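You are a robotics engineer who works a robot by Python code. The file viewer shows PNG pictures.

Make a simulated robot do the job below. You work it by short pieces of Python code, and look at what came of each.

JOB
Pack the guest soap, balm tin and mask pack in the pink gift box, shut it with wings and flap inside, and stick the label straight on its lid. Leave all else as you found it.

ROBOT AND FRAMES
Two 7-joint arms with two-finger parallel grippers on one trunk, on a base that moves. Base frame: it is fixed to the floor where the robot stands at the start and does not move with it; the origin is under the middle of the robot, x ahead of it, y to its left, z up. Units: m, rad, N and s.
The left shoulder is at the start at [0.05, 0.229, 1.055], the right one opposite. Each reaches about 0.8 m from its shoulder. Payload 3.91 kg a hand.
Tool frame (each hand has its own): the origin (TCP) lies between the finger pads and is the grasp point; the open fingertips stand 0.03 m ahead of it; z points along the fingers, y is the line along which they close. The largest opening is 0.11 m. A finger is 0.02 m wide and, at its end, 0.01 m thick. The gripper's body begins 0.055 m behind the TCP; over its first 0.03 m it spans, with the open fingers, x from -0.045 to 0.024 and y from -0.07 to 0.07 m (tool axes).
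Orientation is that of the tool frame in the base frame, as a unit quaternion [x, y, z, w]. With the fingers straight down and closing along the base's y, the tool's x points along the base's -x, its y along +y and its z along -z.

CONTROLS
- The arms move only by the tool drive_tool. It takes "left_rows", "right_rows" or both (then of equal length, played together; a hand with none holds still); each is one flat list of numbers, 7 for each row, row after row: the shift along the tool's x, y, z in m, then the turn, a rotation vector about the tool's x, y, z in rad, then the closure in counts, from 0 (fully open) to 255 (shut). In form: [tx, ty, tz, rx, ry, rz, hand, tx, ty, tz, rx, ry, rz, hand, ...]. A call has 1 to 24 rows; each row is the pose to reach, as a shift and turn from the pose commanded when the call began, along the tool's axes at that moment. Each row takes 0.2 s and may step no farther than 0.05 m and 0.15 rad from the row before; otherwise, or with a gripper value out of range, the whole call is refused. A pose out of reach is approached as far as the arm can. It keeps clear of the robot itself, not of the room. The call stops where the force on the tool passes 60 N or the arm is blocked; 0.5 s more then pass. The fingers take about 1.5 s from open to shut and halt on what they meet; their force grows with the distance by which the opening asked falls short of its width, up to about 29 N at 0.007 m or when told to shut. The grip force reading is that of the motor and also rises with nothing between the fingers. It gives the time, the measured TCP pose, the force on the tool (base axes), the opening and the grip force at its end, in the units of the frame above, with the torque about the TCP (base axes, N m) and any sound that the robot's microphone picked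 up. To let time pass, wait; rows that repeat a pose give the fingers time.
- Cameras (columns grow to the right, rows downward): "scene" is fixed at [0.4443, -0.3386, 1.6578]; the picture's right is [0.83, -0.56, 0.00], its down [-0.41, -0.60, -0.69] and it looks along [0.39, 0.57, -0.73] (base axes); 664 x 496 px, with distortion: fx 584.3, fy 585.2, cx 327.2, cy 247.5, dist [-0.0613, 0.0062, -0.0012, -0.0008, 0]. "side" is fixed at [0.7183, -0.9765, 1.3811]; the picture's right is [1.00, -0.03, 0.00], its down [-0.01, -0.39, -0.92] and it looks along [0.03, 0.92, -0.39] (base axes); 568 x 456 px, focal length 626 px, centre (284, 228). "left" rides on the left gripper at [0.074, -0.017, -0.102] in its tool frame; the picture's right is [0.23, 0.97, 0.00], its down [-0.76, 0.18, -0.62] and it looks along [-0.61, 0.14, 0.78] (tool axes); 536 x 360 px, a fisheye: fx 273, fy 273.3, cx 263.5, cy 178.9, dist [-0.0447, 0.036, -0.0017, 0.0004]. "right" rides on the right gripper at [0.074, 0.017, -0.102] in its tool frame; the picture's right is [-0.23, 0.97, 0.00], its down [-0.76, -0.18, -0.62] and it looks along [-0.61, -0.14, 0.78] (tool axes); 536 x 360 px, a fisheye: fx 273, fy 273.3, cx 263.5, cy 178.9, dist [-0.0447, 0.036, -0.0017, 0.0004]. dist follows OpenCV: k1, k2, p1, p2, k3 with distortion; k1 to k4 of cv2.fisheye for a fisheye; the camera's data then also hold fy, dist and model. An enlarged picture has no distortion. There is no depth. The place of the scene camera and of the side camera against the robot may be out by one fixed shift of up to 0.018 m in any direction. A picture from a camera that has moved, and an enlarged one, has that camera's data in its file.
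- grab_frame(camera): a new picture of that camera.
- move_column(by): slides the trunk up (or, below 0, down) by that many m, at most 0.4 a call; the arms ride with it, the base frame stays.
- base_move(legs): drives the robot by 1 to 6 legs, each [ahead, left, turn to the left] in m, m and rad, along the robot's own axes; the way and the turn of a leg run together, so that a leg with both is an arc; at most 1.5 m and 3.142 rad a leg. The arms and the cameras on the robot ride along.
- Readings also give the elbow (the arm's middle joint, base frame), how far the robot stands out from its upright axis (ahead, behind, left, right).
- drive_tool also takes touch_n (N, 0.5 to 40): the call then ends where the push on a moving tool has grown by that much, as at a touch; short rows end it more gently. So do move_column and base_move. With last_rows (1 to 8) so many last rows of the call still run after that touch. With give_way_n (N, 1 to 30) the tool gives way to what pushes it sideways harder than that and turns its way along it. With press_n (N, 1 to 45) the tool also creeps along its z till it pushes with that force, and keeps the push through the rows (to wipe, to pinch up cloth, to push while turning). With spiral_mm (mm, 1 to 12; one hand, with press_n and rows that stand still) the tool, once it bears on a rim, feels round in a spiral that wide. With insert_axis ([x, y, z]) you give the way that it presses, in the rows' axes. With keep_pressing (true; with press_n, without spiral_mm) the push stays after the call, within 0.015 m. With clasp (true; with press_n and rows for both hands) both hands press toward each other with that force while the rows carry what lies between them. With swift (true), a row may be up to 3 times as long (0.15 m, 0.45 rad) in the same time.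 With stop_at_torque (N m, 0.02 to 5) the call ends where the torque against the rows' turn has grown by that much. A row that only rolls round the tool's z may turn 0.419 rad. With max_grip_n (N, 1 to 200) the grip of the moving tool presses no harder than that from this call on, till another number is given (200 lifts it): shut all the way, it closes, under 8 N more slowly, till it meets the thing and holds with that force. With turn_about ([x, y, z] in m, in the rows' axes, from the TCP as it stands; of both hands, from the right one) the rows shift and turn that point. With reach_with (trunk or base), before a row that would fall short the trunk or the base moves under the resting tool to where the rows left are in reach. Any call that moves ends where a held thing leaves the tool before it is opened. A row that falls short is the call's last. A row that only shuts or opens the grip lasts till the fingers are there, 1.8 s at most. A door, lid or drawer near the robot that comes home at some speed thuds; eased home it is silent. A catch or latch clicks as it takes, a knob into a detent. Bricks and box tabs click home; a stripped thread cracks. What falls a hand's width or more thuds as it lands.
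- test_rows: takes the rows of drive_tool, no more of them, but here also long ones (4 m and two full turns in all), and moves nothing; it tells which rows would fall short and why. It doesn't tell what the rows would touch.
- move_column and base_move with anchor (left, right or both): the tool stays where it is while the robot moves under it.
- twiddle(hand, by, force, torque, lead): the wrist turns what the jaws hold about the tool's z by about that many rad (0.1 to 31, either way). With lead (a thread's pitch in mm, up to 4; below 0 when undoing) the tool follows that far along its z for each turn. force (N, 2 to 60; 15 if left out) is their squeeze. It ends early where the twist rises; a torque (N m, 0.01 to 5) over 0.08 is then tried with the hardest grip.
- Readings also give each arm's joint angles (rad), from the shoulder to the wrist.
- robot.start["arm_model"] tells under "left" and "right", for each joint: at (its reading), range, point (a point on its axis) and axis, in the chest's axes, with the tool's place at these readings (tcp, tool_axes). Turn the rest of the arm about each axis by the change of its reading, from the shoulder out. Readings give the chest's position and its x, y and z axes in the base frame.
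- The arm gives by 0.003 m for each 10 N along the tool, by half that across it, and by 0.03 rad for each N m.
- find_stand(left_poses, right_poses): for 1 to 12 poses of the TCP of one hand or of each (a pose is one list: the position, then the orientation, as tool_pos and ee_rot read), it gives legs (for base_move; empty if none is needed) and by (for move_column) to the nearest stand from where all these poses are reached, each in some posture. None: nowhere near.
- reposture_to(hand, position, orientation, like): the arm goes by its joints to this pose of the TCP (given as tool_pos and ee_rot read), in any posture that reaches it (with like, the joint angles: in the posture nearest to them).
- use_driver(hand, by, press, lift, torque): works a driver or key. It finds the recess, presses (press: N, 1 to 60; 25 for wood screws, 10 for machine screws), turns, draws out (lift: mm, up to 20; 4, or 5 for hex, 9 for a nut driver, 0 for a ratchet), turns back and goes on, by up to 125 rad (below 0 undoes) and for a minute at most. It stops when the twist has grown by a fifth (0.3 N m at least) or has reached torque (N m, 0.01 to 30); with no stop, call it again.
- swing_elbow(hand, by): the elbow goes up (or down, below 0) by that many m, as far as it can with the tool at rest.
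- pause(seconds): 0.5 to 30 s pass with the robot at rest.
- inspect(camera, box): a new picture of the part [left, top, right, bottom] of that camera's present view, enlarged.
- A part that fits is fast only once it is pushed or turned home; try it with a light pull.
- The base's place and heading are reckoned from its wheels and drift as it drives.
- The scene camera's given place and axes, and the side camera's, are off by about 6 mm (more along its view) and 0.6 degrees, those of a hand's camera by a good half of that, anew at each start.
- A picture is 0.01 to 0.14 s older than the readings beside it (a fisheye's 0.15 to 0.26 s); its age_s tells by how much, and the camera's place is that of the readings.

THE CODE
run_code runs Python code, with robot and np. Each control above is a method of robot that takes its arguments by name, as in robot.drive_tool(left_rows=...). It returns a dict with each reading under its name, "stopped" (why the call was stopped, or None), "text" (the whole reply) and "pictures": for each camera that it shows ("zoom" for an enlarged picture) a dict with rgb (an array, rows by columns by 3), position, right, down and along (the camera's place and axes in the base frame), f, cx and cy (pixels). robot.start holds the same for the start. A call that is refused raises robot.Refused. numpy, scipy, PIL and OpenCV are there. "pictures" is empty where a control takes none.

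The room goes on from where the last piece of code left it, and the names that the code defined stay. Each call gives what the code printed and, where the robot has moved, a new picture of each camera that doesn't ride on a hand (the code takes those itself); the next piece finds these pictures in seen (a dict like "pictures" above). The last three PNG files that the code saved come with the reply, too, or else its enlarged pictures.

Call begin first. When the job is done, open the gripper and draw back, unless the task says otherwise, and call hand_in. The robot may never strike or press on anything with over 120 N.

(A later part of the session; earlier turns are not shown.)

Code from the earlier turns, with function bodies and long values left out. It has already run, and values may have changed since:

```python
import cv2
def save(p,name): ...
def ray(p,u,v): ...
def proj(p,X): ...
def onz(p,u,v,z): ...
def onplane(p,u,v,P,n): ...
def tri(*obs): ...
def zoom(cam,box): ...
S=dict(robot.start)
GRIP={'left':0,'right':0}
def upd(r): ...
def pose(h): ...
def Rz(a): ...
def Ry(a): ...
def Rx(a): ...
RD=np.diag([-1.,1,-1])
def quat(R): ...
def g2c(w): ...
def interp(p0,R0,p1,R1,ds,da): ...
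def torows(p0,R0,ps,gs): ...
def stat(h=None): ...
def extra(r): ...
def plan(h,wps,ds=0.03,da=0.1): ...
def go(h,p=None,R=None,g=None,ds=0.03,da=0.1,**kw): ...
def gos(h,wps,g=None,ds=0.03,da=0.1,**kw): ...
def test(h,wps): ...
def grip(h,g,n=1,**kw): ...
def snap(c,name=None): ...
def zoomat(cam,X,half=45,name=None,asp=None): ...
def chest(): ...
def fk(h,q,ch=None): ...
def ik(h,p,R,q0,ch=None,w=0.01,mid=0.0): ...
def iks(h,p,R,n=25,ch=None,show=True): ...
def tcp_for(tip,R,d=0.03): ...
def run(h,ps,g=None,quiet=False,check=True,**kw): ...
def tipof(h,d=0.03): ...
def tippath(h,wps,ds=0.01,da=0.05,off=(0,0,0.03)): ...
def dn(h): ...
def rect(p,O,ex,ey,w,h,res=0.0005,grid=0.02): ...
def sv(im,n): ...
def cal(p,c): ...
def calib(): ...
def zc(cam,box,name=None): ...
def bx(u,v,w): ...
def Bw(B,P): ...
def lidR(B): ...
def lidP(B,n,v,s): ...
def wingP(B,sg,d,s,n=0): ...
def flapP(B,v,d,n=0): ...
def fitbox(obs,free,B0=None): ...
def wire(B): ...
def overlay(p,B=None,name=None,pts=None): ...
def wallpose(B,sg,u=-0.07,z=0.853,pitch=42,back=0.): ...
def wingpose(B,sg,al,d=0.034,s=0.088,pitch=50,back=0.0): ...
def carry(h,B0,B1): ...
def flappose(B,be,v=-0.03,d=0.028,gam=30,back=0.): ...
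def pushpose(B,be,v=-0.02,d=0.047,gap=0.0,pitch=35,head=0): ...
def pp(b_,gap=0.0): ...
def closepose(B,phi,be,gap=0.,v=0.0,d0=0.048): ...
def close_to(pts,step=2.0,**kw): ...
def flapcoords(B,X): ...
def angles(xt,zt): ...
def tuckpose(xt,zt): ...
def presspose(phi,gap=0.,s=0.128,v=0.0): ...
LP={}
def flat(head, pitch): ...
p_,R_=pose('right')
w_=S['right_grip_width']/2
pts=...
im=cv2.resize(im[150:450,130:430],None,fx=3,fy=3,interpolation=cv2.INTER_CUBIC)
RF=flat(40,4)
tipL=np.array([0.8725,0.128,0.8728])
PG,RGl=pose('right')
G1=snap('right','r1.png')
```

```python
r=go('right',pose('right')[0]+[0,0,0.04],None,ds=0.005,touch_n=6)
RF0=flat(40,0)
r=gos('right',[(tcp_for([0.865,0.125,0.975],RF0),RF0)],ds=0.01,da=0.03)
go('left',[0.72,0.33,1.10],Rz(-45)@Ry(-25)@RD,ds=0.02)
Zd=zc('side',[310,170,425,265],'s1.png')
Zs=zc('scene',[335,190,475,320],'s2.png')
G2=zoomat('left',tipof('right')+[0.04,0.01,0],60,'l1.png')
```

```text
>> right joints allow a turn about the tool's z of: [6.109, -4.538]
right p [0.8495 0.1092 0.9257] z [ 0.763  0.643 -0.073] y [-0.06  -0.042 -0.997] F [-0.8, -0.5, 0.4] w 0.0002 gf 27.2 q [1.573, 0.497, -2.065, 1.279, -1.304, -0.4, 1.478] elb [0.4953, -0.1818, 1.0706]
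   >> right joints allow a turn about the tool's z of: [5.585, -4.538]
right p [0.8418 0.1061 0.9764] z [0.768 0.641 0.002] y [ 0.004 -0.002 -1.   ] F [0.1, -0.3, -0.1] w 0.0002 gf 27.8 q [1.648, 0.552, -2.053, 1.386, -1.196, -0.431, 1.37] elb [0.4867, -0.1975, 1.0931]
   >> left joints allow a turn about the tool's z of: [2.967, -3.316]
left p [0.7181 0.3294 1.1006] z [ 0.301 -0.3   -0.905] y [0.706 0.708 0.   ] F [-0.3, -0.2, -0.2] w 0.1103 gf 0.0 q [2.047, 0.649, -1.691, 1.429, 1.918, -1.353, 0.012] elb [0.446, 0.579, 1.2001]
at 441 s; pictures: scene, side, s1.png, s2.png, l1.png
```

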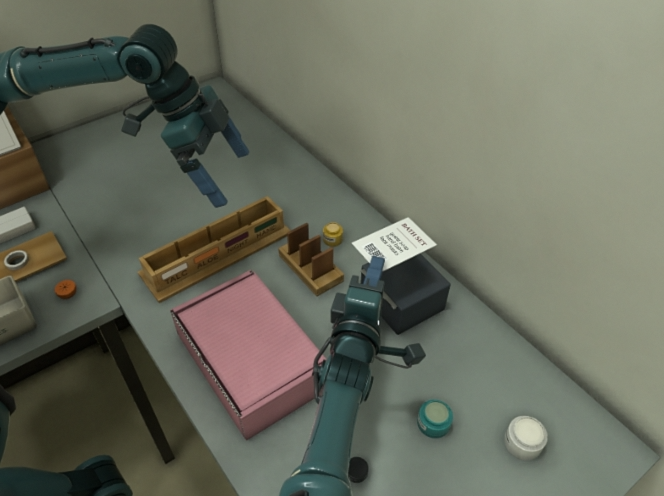

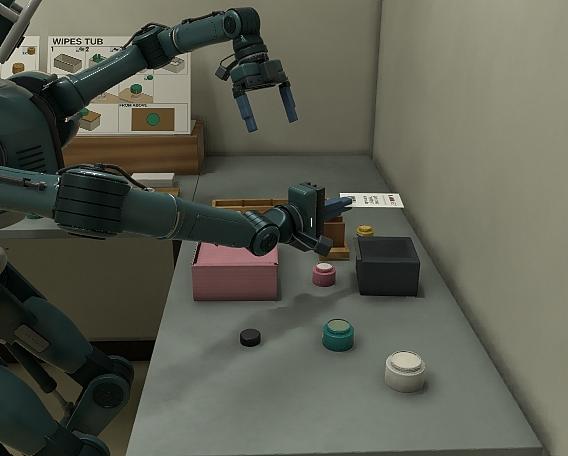

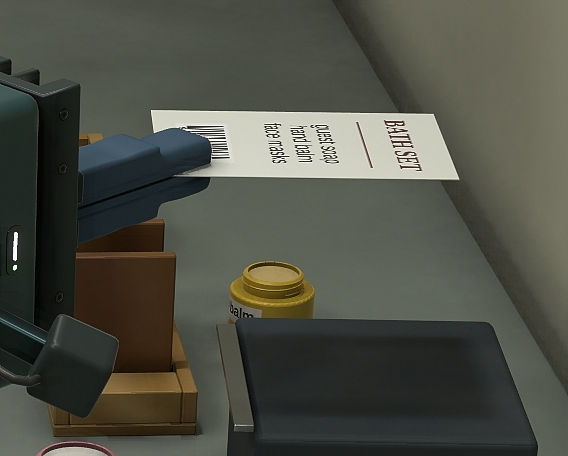

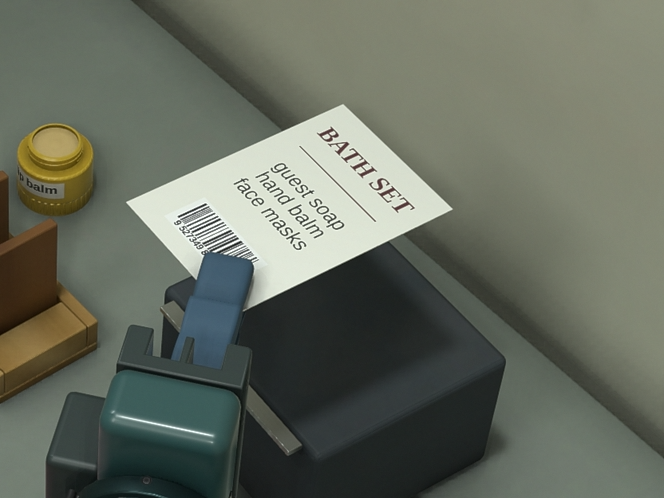

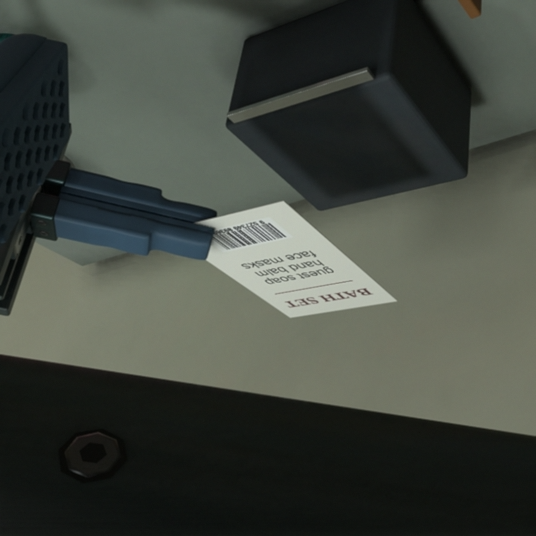

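```python
p_,R_=pose('right')
LO={'NL':[(Zd,150,110),(Zs,126,201),(G2,284,201)],'FL':[(Zd,434,114),(Zs,344,104),(G2,398,301)],'FR':[(Zd,459,179),(Zs,453,209),(G2,291,317)]}
LQ={}
for k,o in LO.items():
    X,e=tri(*o); X2,_=tri(*o[:2]); LQ[k]=X; print(k,X,e,X2,'scene on plane',np.round(onz(*o[1],X[2]),4))
LQ['NR']=LQ['NL']+LQ['FR']-LQ['FL']
d=LQ['FL']-LQ['NL']; d2=LQ['FL']-LQ['FR']; print(np.degrees(np.arctan2(d[1],d[0])),np.degrees(np.arctan2(-d2[0],d2[1])),np.linalg.norm(d),np.linalg.norm(d2))
print({k:np.round(R_.T@(v-p_),4) for k,v in LQ.items()})
go('left',[0.66,0.27,1.03],Rz(-10)@Ry(-3)@RD,ds=0.02)
BL1=snap('left','l1.png')
Zs=zc('scene',[150,250,350,450],'s2.png')
Zd=zc('side',[175,195,295,315],'s1.png')
```

```text
NL [0.8525 0.1799 0.9748] [0.0009 0.0018 0.0027] [0.8534 0.18   0.9758] scene on plane [0.8545 0.181  0.9748]
FL [0.9675 0.1727 0.9749] [0.0014 0.0016 0.0029] [0.9679 0.1723 0.9765] scene on plane [0.9694 0.1736 0.9749]
FR [0.9623 0.0968 0.9756] [0.0016 0.0018 0.0033] [0.9628 0.0963 0.9776] scene on plane [0.9645 0.0976 0.9756]
-3.58253790242148 -3.919278123404258 0.11522521425451983 0.07608114089575681
{'NL': array([-0.0487,  0.0003,  0.0554]), 'FL': array([0.0306, 0.0004, 0.139 ]), 'FR': array([ 0.0855, -0.0004,  0.0864]), 'NR': array([ 0.0062, -0.0005,  0.0028])}
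   >> left joints allow a turn about the tool's z of: [3.84, -2.443]
left p [0.6619 0.2725 1.029 ] z [ 0.053 -0.013 -0.999] y [ 0.177  0.984 -0.003] F [-0.2, 0.2, 0.5] w 0.1103 gf 0.1 q [2.065, 0.414, -1.855, 1.477, 1.988, -1.51, 0.815] elb [0.4718, 0.5191, 1.2199]
at 443 s; pictures: scene, side, l1.png, s2.png, s1.png
```

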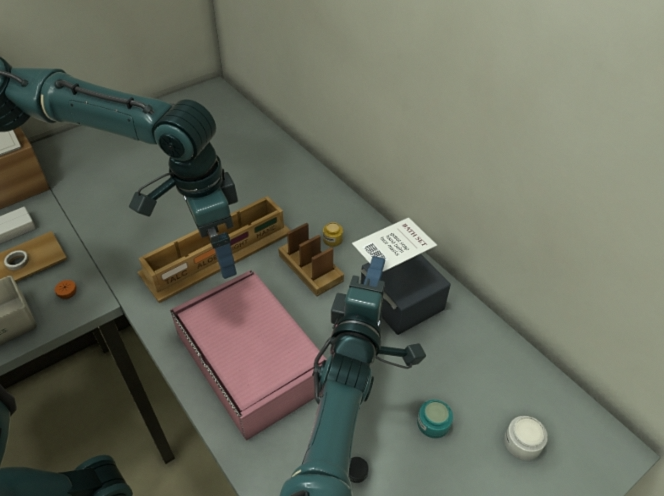

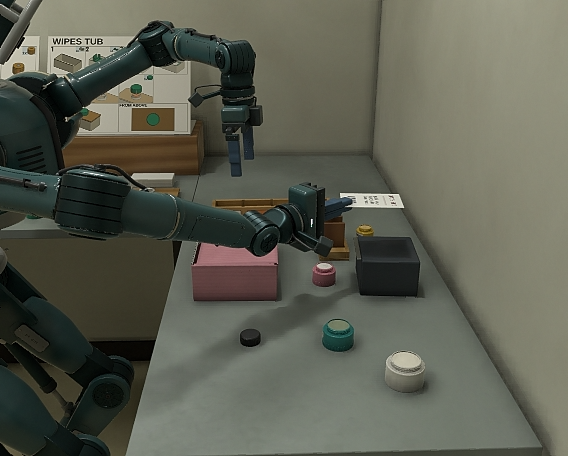

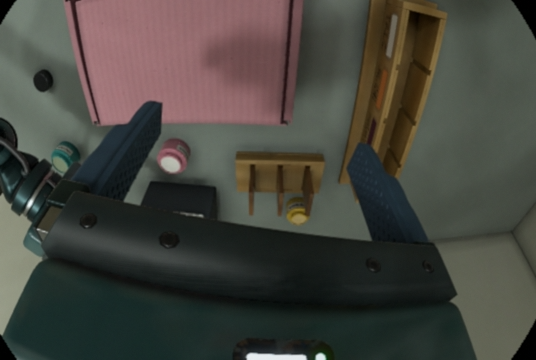

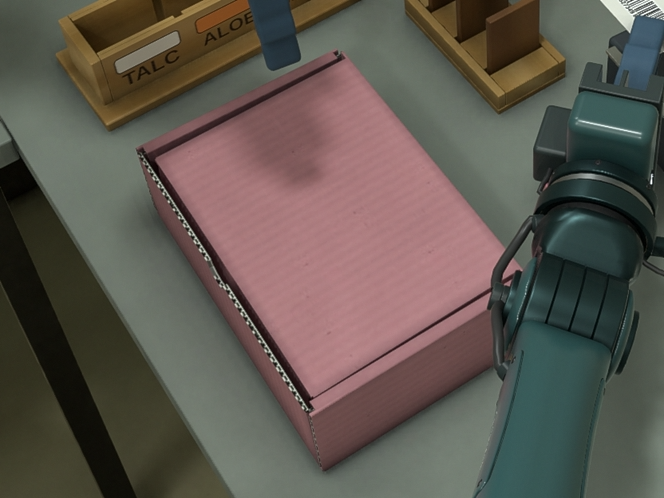

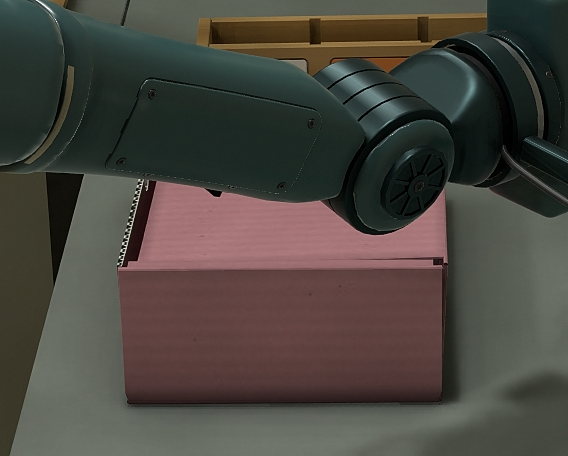

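```python
c=[onz(Zs,155,159,0.872),onz(Zs,343,57,0.878),onz(Zs,309,399,0.872)]; print(np.round(c,4))
d=c[0]-c[2]; print('front edge yaw',np.degrees(np.arctan2(-d[0],d[1]))); d=c[1]-c[0]; print('left edge yaw',np.degrees(np.arctan2(d[1],d[0])))
c2=[onz(BL1,99,124,0.878),onz(BL1,283,124,0.878)]; d=c2[1]-c2[0]; print(np.round(c2,4),np.degrees(np.arctan2(-d[0],d[1])))
p_,R_=pose('right')
Lc_t=R_.T@(np.mean(list(LQ.values()),0)-p_); Lc_t[1]=0
a_=np.radians(43.55); e1=np.array([np.sin(a_),0,np.cos(a_)]); e3=np.array([0,-1.,0]); e2=np.cross(e3,e1); E=np.stack([e1,e2,e3],1)
def labelpose(F,yaw,tilt):
    RL_=Rz(yaw)@Ry(tilt); R=RL_@E.T; C=np.array(F)-RL_[:,0]*0.0575
    return C-R@Lc_t,R
def labelcorners():
    p,R=pose('right'); return np.array([p+R@(Lc_t+e1*a*0.0575+e2*b*0.038) for a,b in((-1,1),(1,1),(1,-1),(-1,-1))])
LY=-0.1; FE=np.array([0.7145,0.1855,0.8775])
go('left',[0.70,0.36,1.10],Rz(-25)@Ry(-5)@RD,ds=0.02)
w=[labelpose(FE+[0.10,0,0.11],LY,3),labelpose(FE+[0,0,0.10],LY,8),labelpose(FE+[-0.012,0,0.07],LY,11)]
t=test('right',w+[labelpose(FE+[0,0,0.0],LY,11)])
if 'every' in t['text']:
    r=gos('right',w,ds=0.015,da=0.04)
    r=gos('right',[labelpose(FE+[-0.005,0,0.02],LY,11)],ds=0.005,touch_n=3)
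print(np.round(labelcorners(),4))
Zs=zc('scene',[150,250,350,450],'s2.png')
Zd=zc('side',[150,180,300,320],'s1.png')
```

```text
[[0.5788 0.2909 0.872 ]
 [0.7269 0.2926 0.878 ]
 [0.5774 0.0762 0.872 ]]
front edge yaw -0.3746511857925237
left edge yaw 0.6722027953403447
[[0.7253 0.0756 0.878 ]
 [0.7223 0.2939 0.878 ]] 0.7831219163985188
   >> left joints allow a turn about the tool's z of: [3.316, -2.967]
left p [0.6997 0.3596 1.0998] z [ 0.072 -0.036 -0.997] y [ 0.424  0.906 -0.003] F [0.4, -0.3, -0.2] w 0.1103 gf 0.1 q [2.115, 0.52, -1.803, 1.253, 1.981, -1.686, 0.278] elb [0.4531, 0.5435, 1.2236]
every row is in reach
   >> right joints allow a turn about the tool's z of: [4.712, -4.014]
right p [0.5843 0.1481 0.9721] z [ 0.711  0.69  -0.136] y [-0.195  0.007 -0.981] F [-0.2, -0.5, 0.9] w 0.0002 gf 27.5 q [1.838, 0.763, -2.22, 2.398, -0.431, -0.869, 0.618] elb [0.4434, -0.2517, 1.1337]
   >> right joints allow a turn about the tool's z of: [4.887, -3.84]
right p [0.5902 0.1518 0.9203] z [ 0.712  0.688 -0.143] y [-0.192 -0.005 -0.981] F [0.3, -0.3, 0.3] w 0.0002 gf 27.1 q [1.621, 0.742, -2.185, 2.299, -0.578, -0.878, 0.595] elb [0.4531, -0.2468, 1.084]
[[0.5967 0.2249 0.9187]
 [0.7096 0.2247 0.8966]
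 [0.7095 0.1487 0.897 ]
 [0.5967 0.1489 0.9191]]
at 452 s; pictures: scene, side, s2.png, s1.png
```

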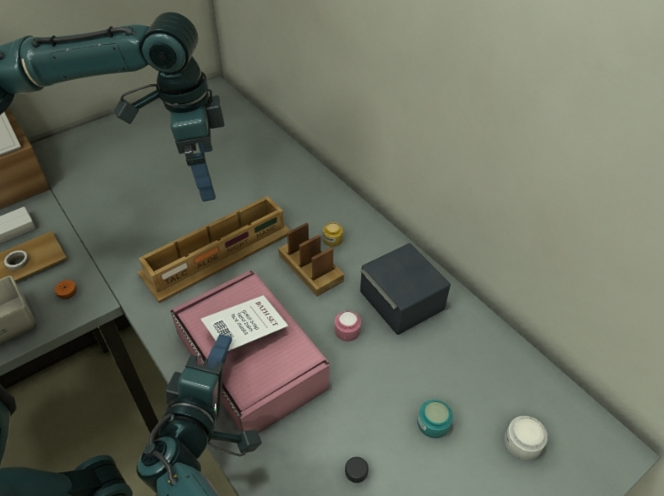

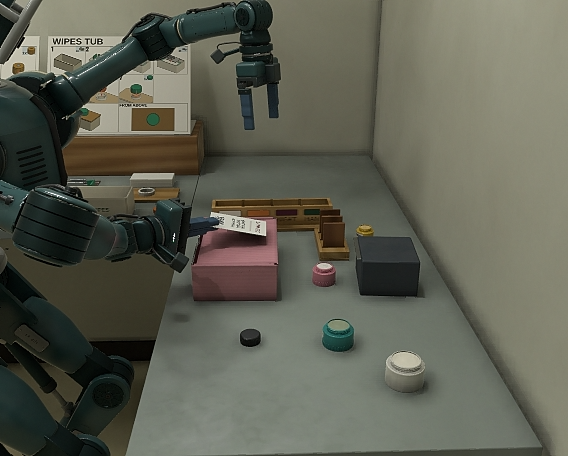

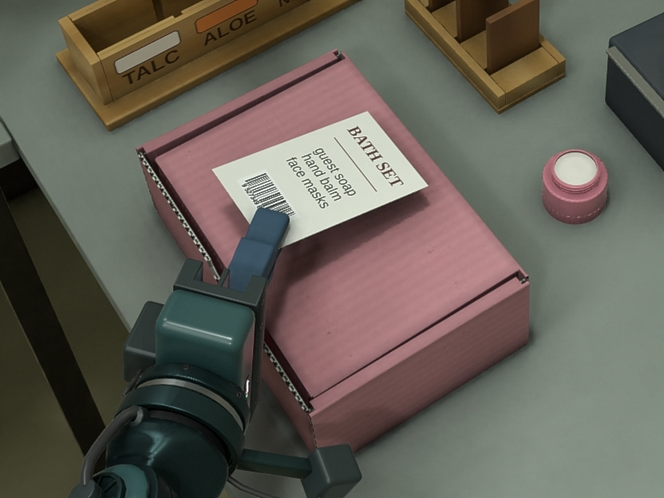

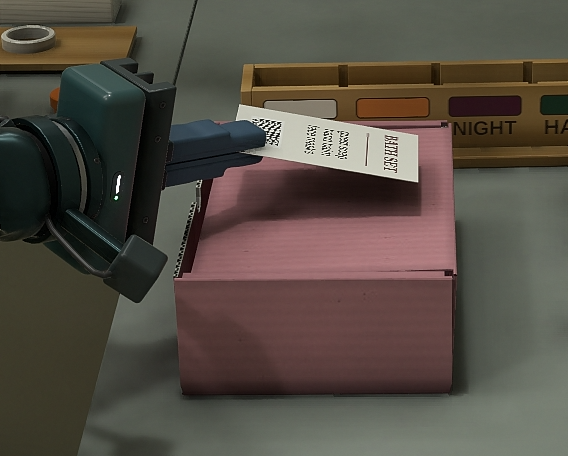

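```python
r=gos('left',[([0.69,0.25,1.06],Rz(-5)@RD),([0.685,0.19,1.01],Ry(3)@RD)],ds=0.02)
BL2=snap('left','l1.png')
BL2z=zoom('left',[120,0,400,190]); save(BL2z,'l2.png')
LCn=labelcorners(); print(proj(BL2z,LCn))
sv(np.hstack([rect(BL2z,[0.76,0.33,0.878],[0,-1,0],[-1,0,0],0.29,0.2,res=0.0005),rect(Zs,[0.76,0.33,0.878],[0,-1,0],[-1,0,0],0.29,0.2,res=0.0005)]),'rect.png')
```

```text
>> left joints allow a turn about the tool's z of: [4.014, -2.269]
left p [0.6839 0.1889 1.01  ] z [-0.048 -0.006 -0.999] y [ 0.004  1.    -0.006] F [0.2, -0.2, 0.9] w 0.1103 gf 0.0 q [1.967, 0.103, -1.855, 1.105, 2.072, -1.571, 0.934] elb [0.4964, 0.4237, 1.2001]
[[406.19817504 139.37248326]
 [320.56819369 362.62076479]
 [197.6195352  336.7954379 ]
 [220.9480408   83.19350003]]
at 454 s; pictures: scene, side, l1.png, l2.png, rect.png
```

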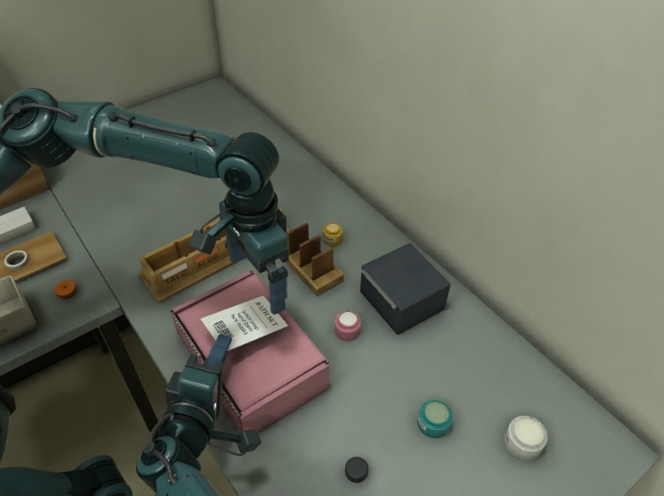

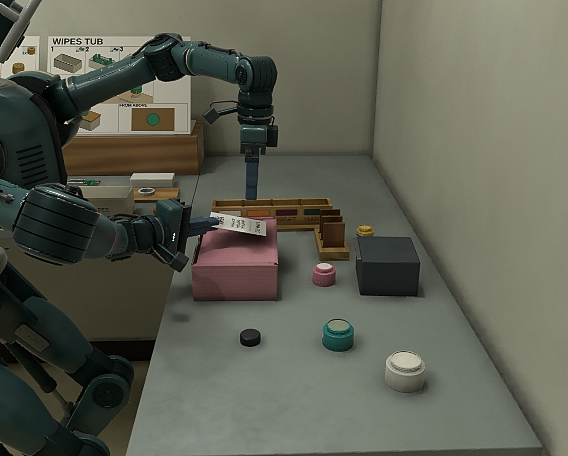

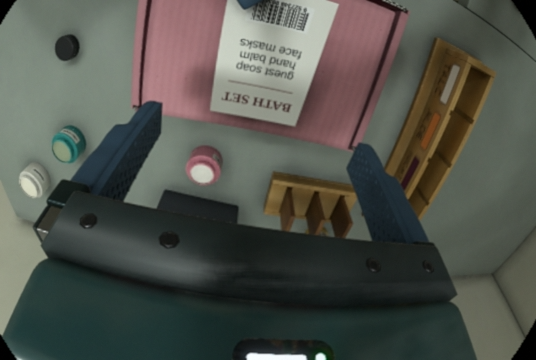

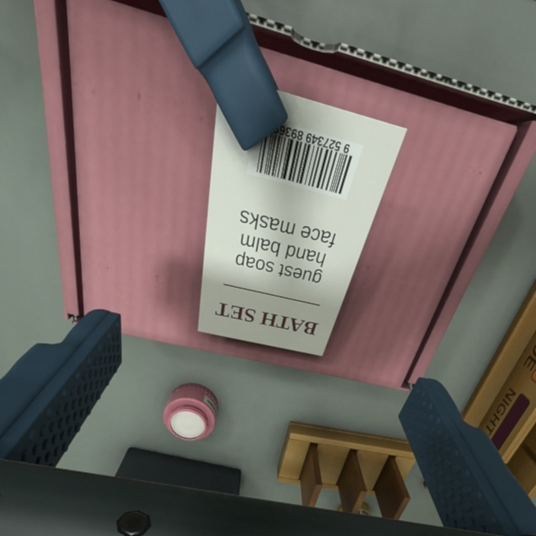

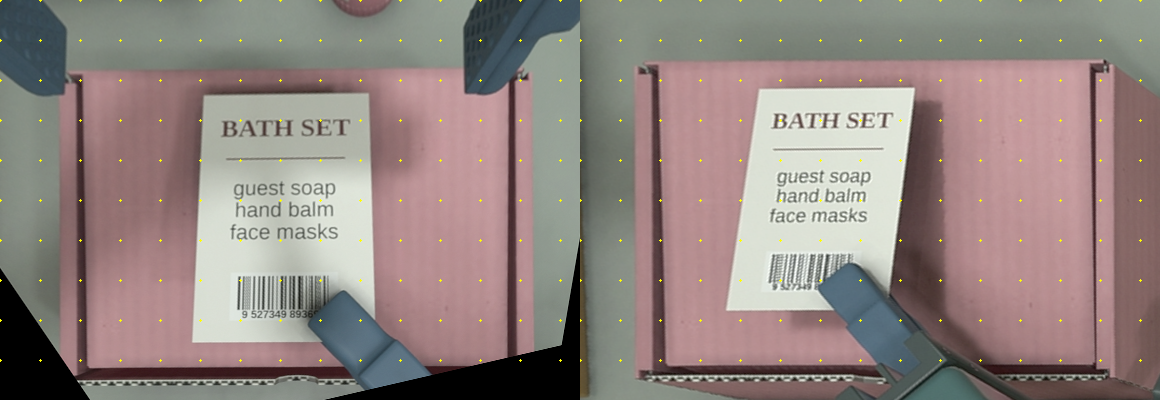

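```python
LY=-0.45; FE=np.array([0.7112,0.1835,0.8775])
r=gos('right',[labelpose(FE+[0,0,0.008],LY,10.5)],ds=0.003,touch_n=3)
r=gos('right',[labelpose(FE+[0,0,0.003],LY,10.5)],ds=0.001,touch_n=2)
print(np.round(labelcorners(),4))
Zd=zc('side',[180,200,290,280],'s1.png')
G1=zoom('right',[170,0,350,180]); save(G1,'r1.png')
BL2z=zoom('left',[120,0,400,190]); sv(rect(BL2z,[0.76,0.33,0.878],[0,-1,0],[-1,0,0],0.29,0.2,res=0.0004),'rect.png')
```

```text
>> right joints allow a turn about the tool's z of: [4.887, -3.84]
right p [0.5921 0.1481 0.9089] z [ 0.72   0.681 -0.132] y [-0.181  0.    -0.983] F [-0.3, -0.7, 0.0] w 0.0002 gf 27.3 q [1.571, 0.744, -2.187, 2.271, -0.641, -0.888, 0.607] elb [0.452, -0.2468, 1.073]
   >> right joints allow a turn about the tool's z of: [4.887, -3.84]
right p [0.5903 0.1507 0.9014] z [ 0.72   0.681 -0.132] y [-0.181  0.    -0.983] F [0.1, -1.4, 0.8] w 0.0002 gf 27.3 q [1.583, 0.731, -2.206, 2.274, -0.642, -0.906, 0.62] elb [0.4565, -0.2415, 1.0702]
[[0.5975 0.2238 0.9001]
 [0.7106 0.2226 0.8793]
 [0.7098 0.1466 0.8794]
 [0.5967 0.1478 0.9002]]
at 457 s; pictures: scene, side, s1.png, r1.png, rect.png
```

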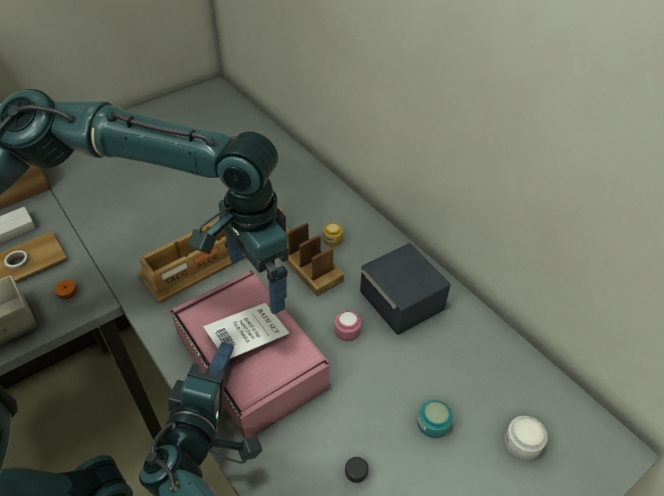

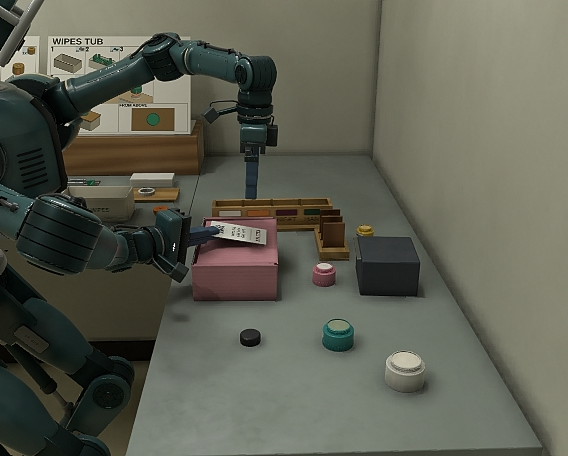

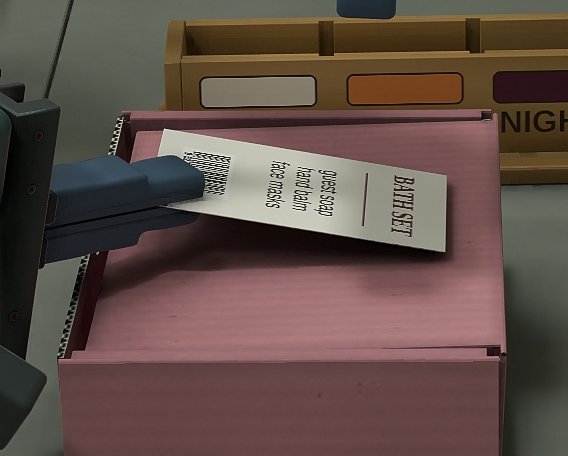

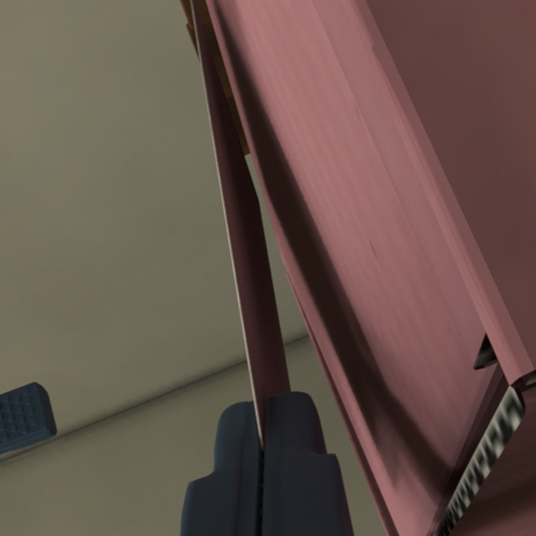

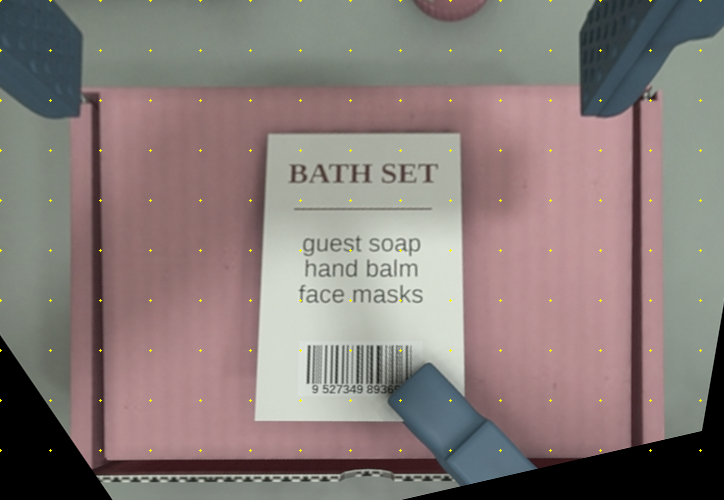

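```python
p_,R_=pose('right')
r=go('right',p_+[0.0005,-0.001,-0.003],R_,ds=0.0007,touch_n=1.5)
LCn=labelcorners(); print(np.round(LCn,4))
G1=zoom('right',[170,0,290,120]); save(G1,'r1.png')
fe=(LCn[1]+LCn[2])/2
RV=Rz(LY)@RD
r=gos('left',[([fe[0]-0.004,fe[1],0.935],RV)],g=g2c(0.036),ds=0.012)
grip('left',g2c(0.036))
r=gos('left',[([fe[0]-0.004,fe[1],0.916],RV)],ds=0.004,touch_n=2)
Zd=zc('side',[180,200,290,280],'s1.png')
G2=snap('left','l1.png')
```

```text
>> right joints allow a turn about the tool's z of: [4.887, -3.84]
right p [0.5922 0.1488 0.8986] z [ 0.72   0.681 -0.132] y [-0.181  0.    -0.983] F [-0.2, 0.9, 0.1] w 0.0002 gf 27.2 q [1.574, 0.731, -2.206, 2.265, -0.654, -0.902, 0.625] elb [0.4527, -0.2448, 1.0698]
[[0.5994 0.2219 0.8973]
 [0.7125 0.2207 0.8765]
 [0.7117 0.1447 0.8766]
 [0.5986 0.1459 0.8974]]
   >> left joints allow a turn about the tool's z of: [3.84, -2.269]
left p [0.7097 0.1845 0.9356] z [-0.004  0.004 -1.   ] y [0.004 1.    0.004] F [-0.5, 0.4, 0.2] w 0.0538 gf 0.0 q [1.868, 0.051, -1.95, 1.045, 2.016, -1.429, 0.897] elb [0.51, 0.4067, 1.162]
   >> left joints allow a turn about the tool's z of: [3.84, -2.269]
left p [0.7098 0.1844 0.9355] z [-0.004  0.004 -1.   ] y [0.004 1.    0.004] F [-0.1, -0.9, -0.6] w 0.036 gf 0.1 q [1.868, 0.051, -1.948, 1.045, 2.014, -1.429, 0.897] elb [0.51, 0.4067, 1.162]
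   >> left joints allow a turn about the tool's z of: [3.84, -2.269]
left p [0.7072 0.182  0.9161] z [-0.    -0.004 -1.   ] y [ 0.006  1.    -0.004] F [0.0, 0.5, 0.4] w 0.036 gf 0.1 q [1.838, 0.059, -1.957, 1.079, 1.986, -1.386, 0.923] elb [0.5147, 0.4084, 1.1511]
at 462 s; pictures: scene, side, r1.png, s1.png, l1.png
```

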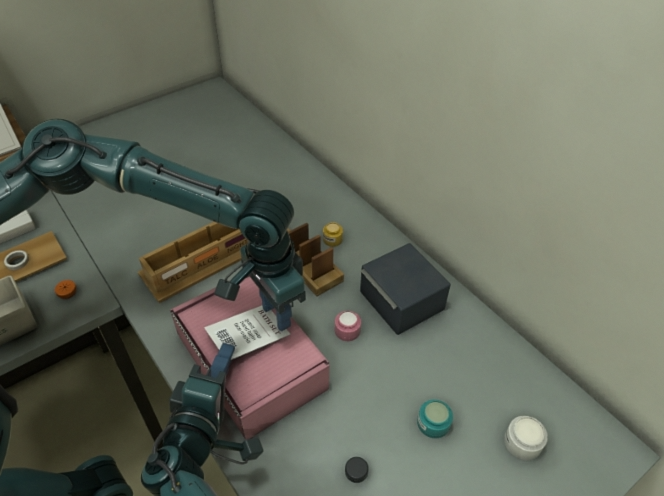

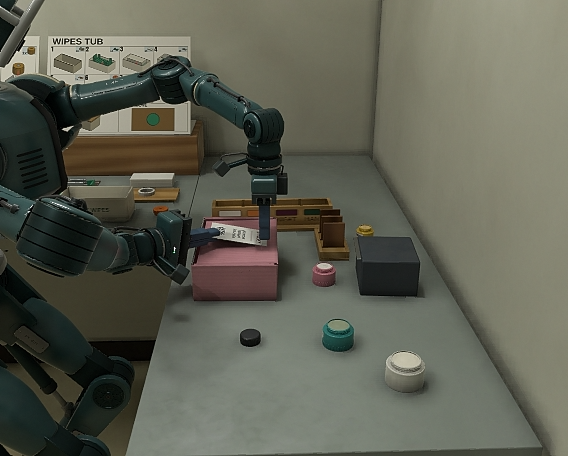

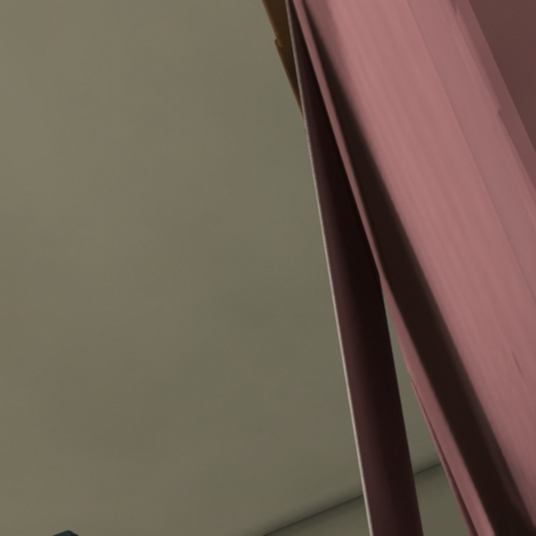

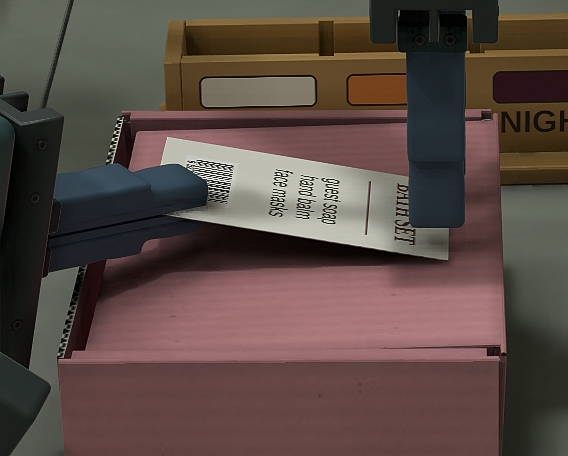

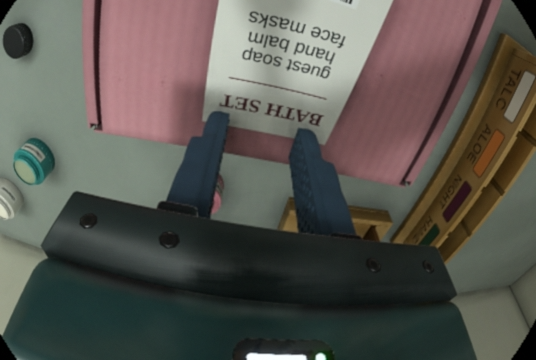

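```python
r=gos('left',[([0.7105,0.183,0.912],RV)],ds=0.002,touch_n=2)
r=go('left',[0.7105,0.183,0.903],RV,ds=0.0015,touch_n=2)
r=upd(robot.drive_tool(left_rows=[0,0,0,0,0,0,GRIP['left']]*6,press_n=3,keep_pressing=True)); extra(r); stat()
Zd=zc('side',[180,200,290,280],'s1.png')
G2=snap('left','l1.png')
```

```text
>> left joints allow a turn about the tool's z of: [3.84, -2.269]
left p [0.7109 0.1828 0.9097] z [ 0.  0. -1.] y [0.006 1.    0.   ] F [-0.4, 0.1, -0.2] w 0.036 gf 0.0 q [1.824, 0.054, -1.958, 1.061, 1.981, -1.382, 0.909] elb [0.5137, 0.4089, 1.1505]
   >> left joints allow a turn about the tool's z of: [3.84, -2.269] | stopped in row 4 (left hand): the force on the tool changed by as much as was asked; the commanded pose now lies on the row's line, as far along as the tool got
STOPPED stopped in row 4 (left hand): the force on the tool changed by as much as was asked; the commanded pose now lies on the row's line, as far along as the tool got
left p [0.709  0.1838 0.9079] z [-0.002 -0.002 -1.   ] y [ 0.006  1.    -0.002] F [-0.3, -0.7, 1.0] w 0.036 gf 0.0 q [1.82, 0.056, -1.958, 1.065, 1.977, -1.379, 0.913] elb [0.5185, 0.4086, 1.1467]
   >> left joints allow a turn about the tool's z of: [3.84, -2.269]
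left p [0.7113 0.1816 0.9065] z [ 0.002 -0.004 -1.   ] y [ 0.006  1.    -0.004] F [-0.2, 0.8, 2.8] w 0.0359 gf 0.0 q [1.817, 0.052, -1.957, 1.059, 1.976, -1.377, 0.911] elb [0.5143, 0.4058, 1.1479]
right p [0.592  0.149  0.8985] z [ 0.72   0.681 -0.132] y [-0.181  0.    -0.983] F [0.1, -0.3, -0.8] w 0.0002 gf 27.4 q [1.574, 0.731, -2.204, 2.265, -0.653, -0.902, 0.627] elb [0.4556, -0.2417, 1.0648]
at 466 s; pictures: scene, side, s1.png, l1.png
```

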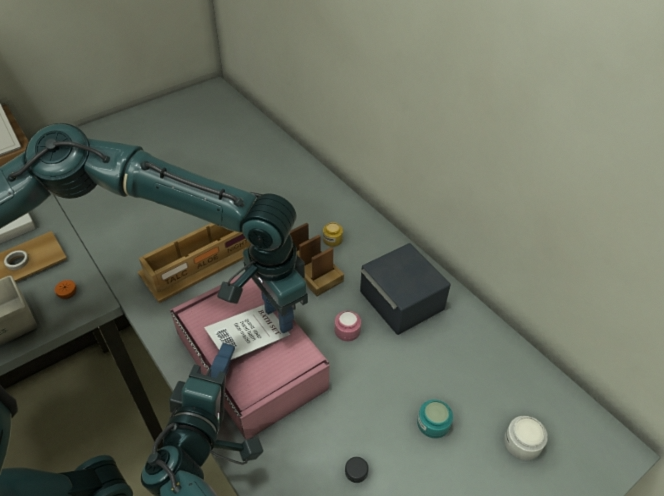

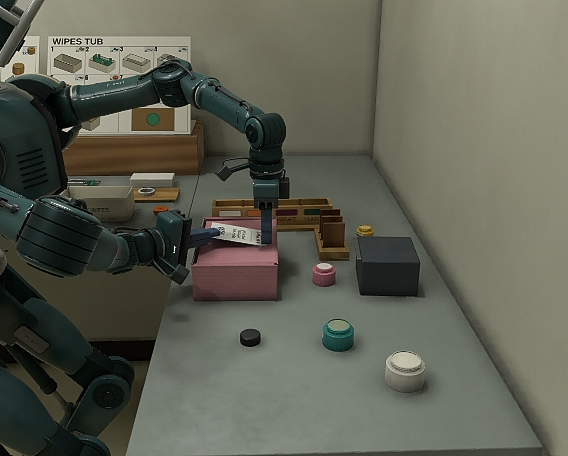

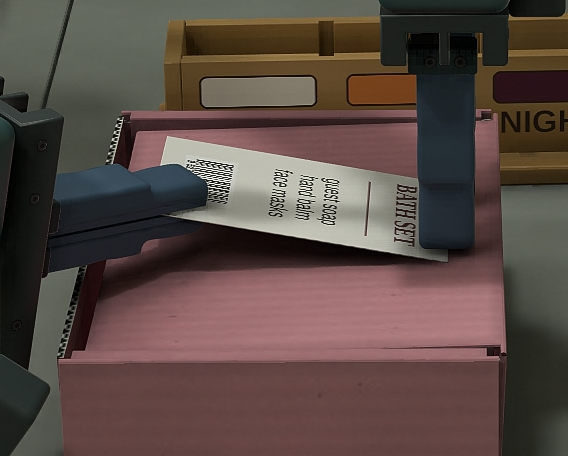

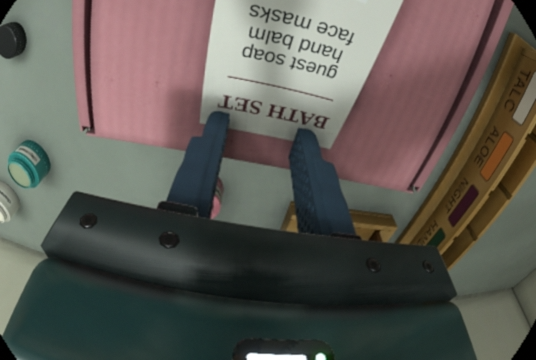

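```python
grip('right',g2c(0.007),3)
Zd=zc('side',[180,200,290,280],'s1.png')
p_,R_=pose('right'); back=-(R_@e1)
r=go('right',p_+back*0.036,R_,ds=0.002,touch_n=5)
stat('left')
Zd=zc('side',[180,200,290,280],'s2.png')
G2=snap('left','l1.png')
```

```text
>> right joints allow a turn about the tool's z of: [4.887, -3.84]
right p [0.5919 0.1489 0.8986] z [ 0.72   0.681 -0.132] y [-0.181  0.    -0.983] F [1.2, 0.4, -0.6] w 0.0077 gf 0.2 q [1.574, 0.731, -2.204, 2.267, -0.653, -0.902, 0.627] elb [0.4556, -0.2417, 1.0648]
   >> right joints allow a turn about the tool's z of: [4.887, -3.84]
right p [0.5553 0.1492 0.9051] z [ 0.72   0.681 -0.132] y [-0.181  0.    -0.983] F [0.4, 0.3, -0.3] w 0.0077 gf 0.0 q [1.501, 0.771, -2.162, 2.382, -0.634, -0.97, 0.501] elb [0.4462, -0.2549, 1.0516]
left p [0.7092 0.1828 0.9061] z [ 0.002 -0.002 -1.   ] y [ 0.006  1.    -0.002] F [0.3, -0.7, 2.3] w 0.036 gf 0.0 q [1.812, 0.052, -1.96, 1.061, 1.97, -1.374, 0.915] elb [0.5172, 0.4029, 1.1459]
at 472 s; pictures: scene, side, s1.png, s2.png, l1.png
```

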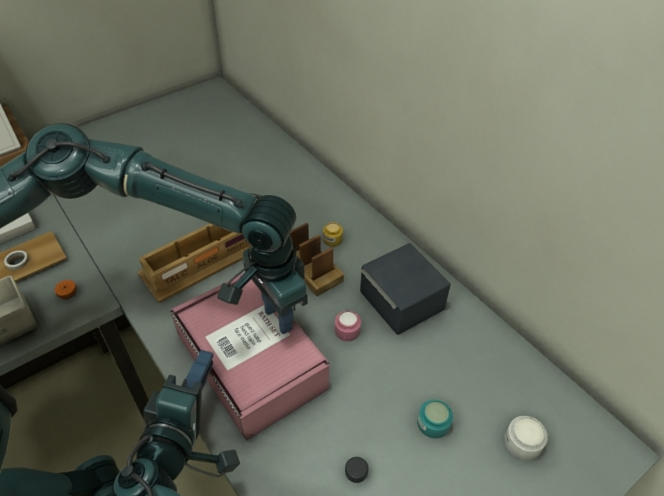

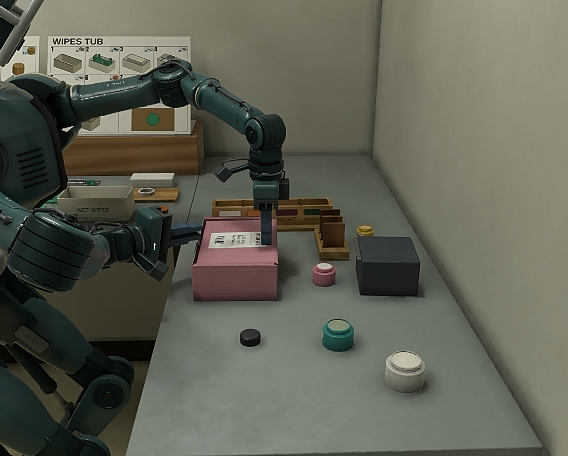

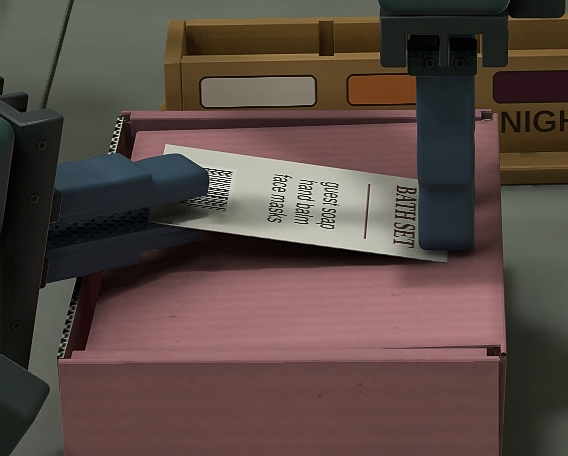

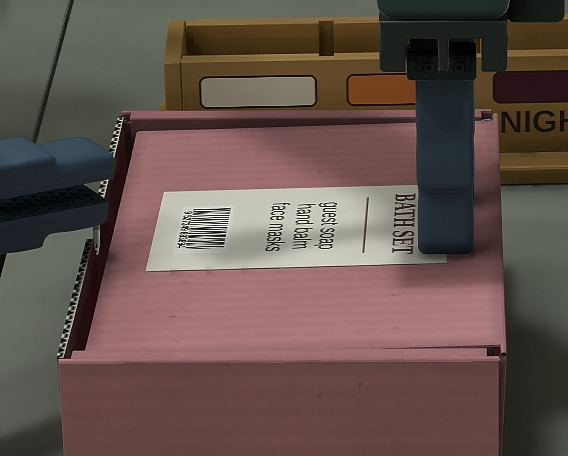

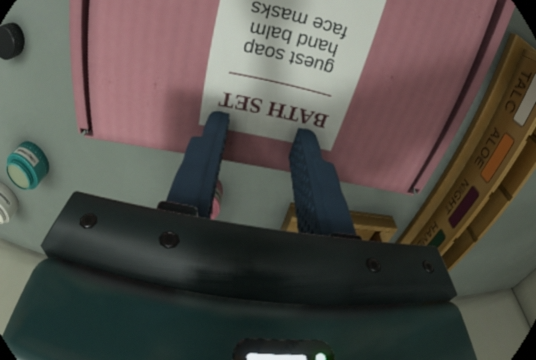

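```python
p_,R_=pose('right')
r=gos('right',[(p_+[-0.005,-0.02,0.06],R_),([0.57,-0.06,1.02],flat(35,12))],ds=0.015)
r=upd(robot.drive_tool(left_rows=[0,0,0,0,0,0,GRIP['left']]*8,press_n=7)); extra(r); stat('left')
go('left',pose('left')[0]+[0,0,0.02],RV,ds=0.005)
go('left',[0.685,0.19,1.01],Ry(3)@RD,ds=0.02,g=0)
BL3=zoom('left',[120,0,400,190])
Zs=zc('scene',[150,250,350,450],'s2.png')
sv(rect(BL3,[0.76,0.33,0.875],[0,-1,0],[-1,0,0],0.29,0.2,res=0.0004),'rect.png')
```

```text
Traceback (most recent call last):
  File "code102", line 3, in <module>
    r=gos('right',[(p_+[-0.005,-0.02,0.06],R_),([0.57,-0.06,1.02],flat(35,12))],ds=0.015)
  File "code5", line 61, in gos
    return run(h,plan(h,wps,ds,da),g,**kw)
  File "code32", line 16, in run
    raise RuntimeError('NOT MOVED: '+t)
RuntimeError: NOT MOVED: right hand would fall short: row 6, 7, 8, 9, 10, 11, 12, 13, 14, 15, 16, 17, 18, 19 (row 6: joint 4 at its end (1 is at the shoulder); short by 0.014 m and 0.017 rad; another posture of the arm reaches the last pose; with reach_with the robot looks for a place from which the rows are in reach)
at 472 s; pictures: scene, side
```

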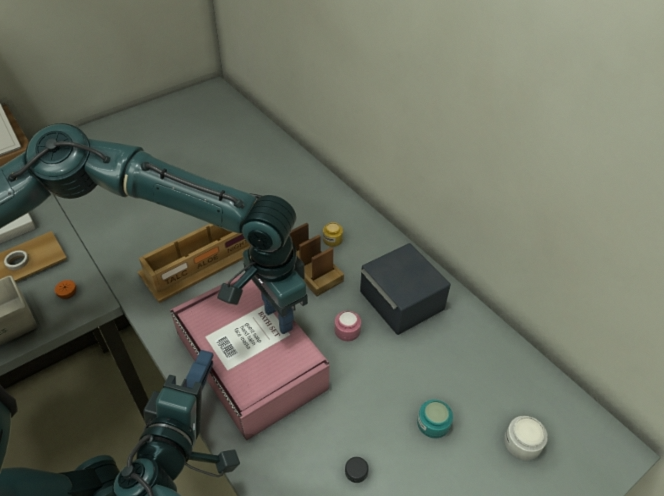

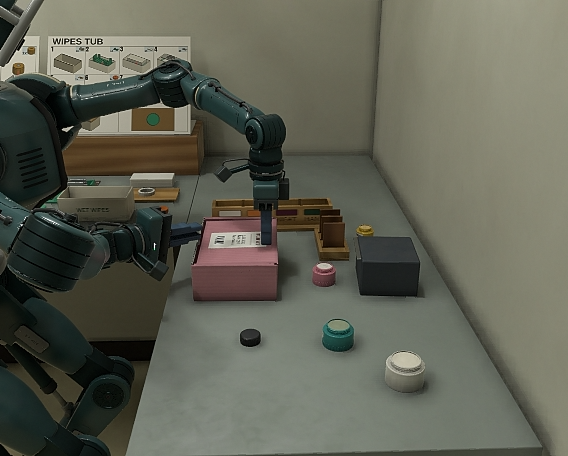

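```python
p_,R_=pose('right')
r=gos('right',[(p_+[0.003,-0.01,0.045],R_),([0.60,0.04,0.985],flat(42,24)),([0.64,-0.10,1.02],flat(25,40))],ds=0.015)
r=upd(robot.drive_tool(left_rows=[0,0,0,0,0,0,GRIP['left']]*8,press_n=7)); extra(r); stat('left')
go('left',pose('left')[0]+[0,0,0.02],RV,ds=0.005)
go('left',[0.685,0.19,1.01],Ry(3)@RD,ds=0.02,g=0)
BL3=zoom('left',[120,0,400,190])
Zs=zc('scene',[150,250,350,450],'s2.png')
sv(rect(BL3,[0.76,0.33,0.875],[0,-1,0],[-1,0,0],0.29,0.2,res=0.0004),'rect.png')
```

```text
>> right joints allow a turn about the tool's z of: [4.014, -1.745]
right p [ 0.6403 -0.0975  1.0214] z [ 0.695  0.322 -0.642] y [-0.582 -0.272 -0.766] F [-0.2, -0.6, 0.3] w 0.0077 gf 0.0 q [2.306, 1.377, -2.126, 2.162, 1.435, -0.819, -1.126] elb [0.2786, -0.3501, 1.1169]
   >> left joints allow a turn about the tool's z of: [3.84, -2.269]
left p [0.7092 0.1829 0.906 ] z [ 0.004 -0.002 -1.   ] y [ 0.006  1.    -0.002] F [-0.4, 0.3, 8.7] w 0.036 gf 0.1 q [1.817, 0.054, -1.955, 1.061, 1.97, -1.381, 0.913] elb [0.5148, 0.4085, 1.1409]
   >> left joints allow a turn about the tool's z of: [3.84, -2.269]
left p [0.7095 0.182  0.9234] z [ 0.  0. -1.] y [0.014 1.    0.   ] F [-0.7, -1.1, 0.3] w 0.036 gf 0.1 q [1.84, 0.054, -1.93, 1.052, 1.977, -1.417, 0.902] elb [0.5135, 0.4071, 1.1512]
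   >> left joints allow a turn about the tool's z of: [4.014, -2.269]
left p [0.6857 0.1884 1.0094] z [-0.054  0.004 -0.999] y [0.    1.    0.004] F [0.0, 0.0, 0.9] w 0.1099 gf 0.1 q [1.972, 0.084, -1.854, 1.063, 2.079, -1.599, 0.922] elb [0.5012, 0.416, 1.1925]
at 481 s; pictures: scene, side, s2.png, rect.png
```

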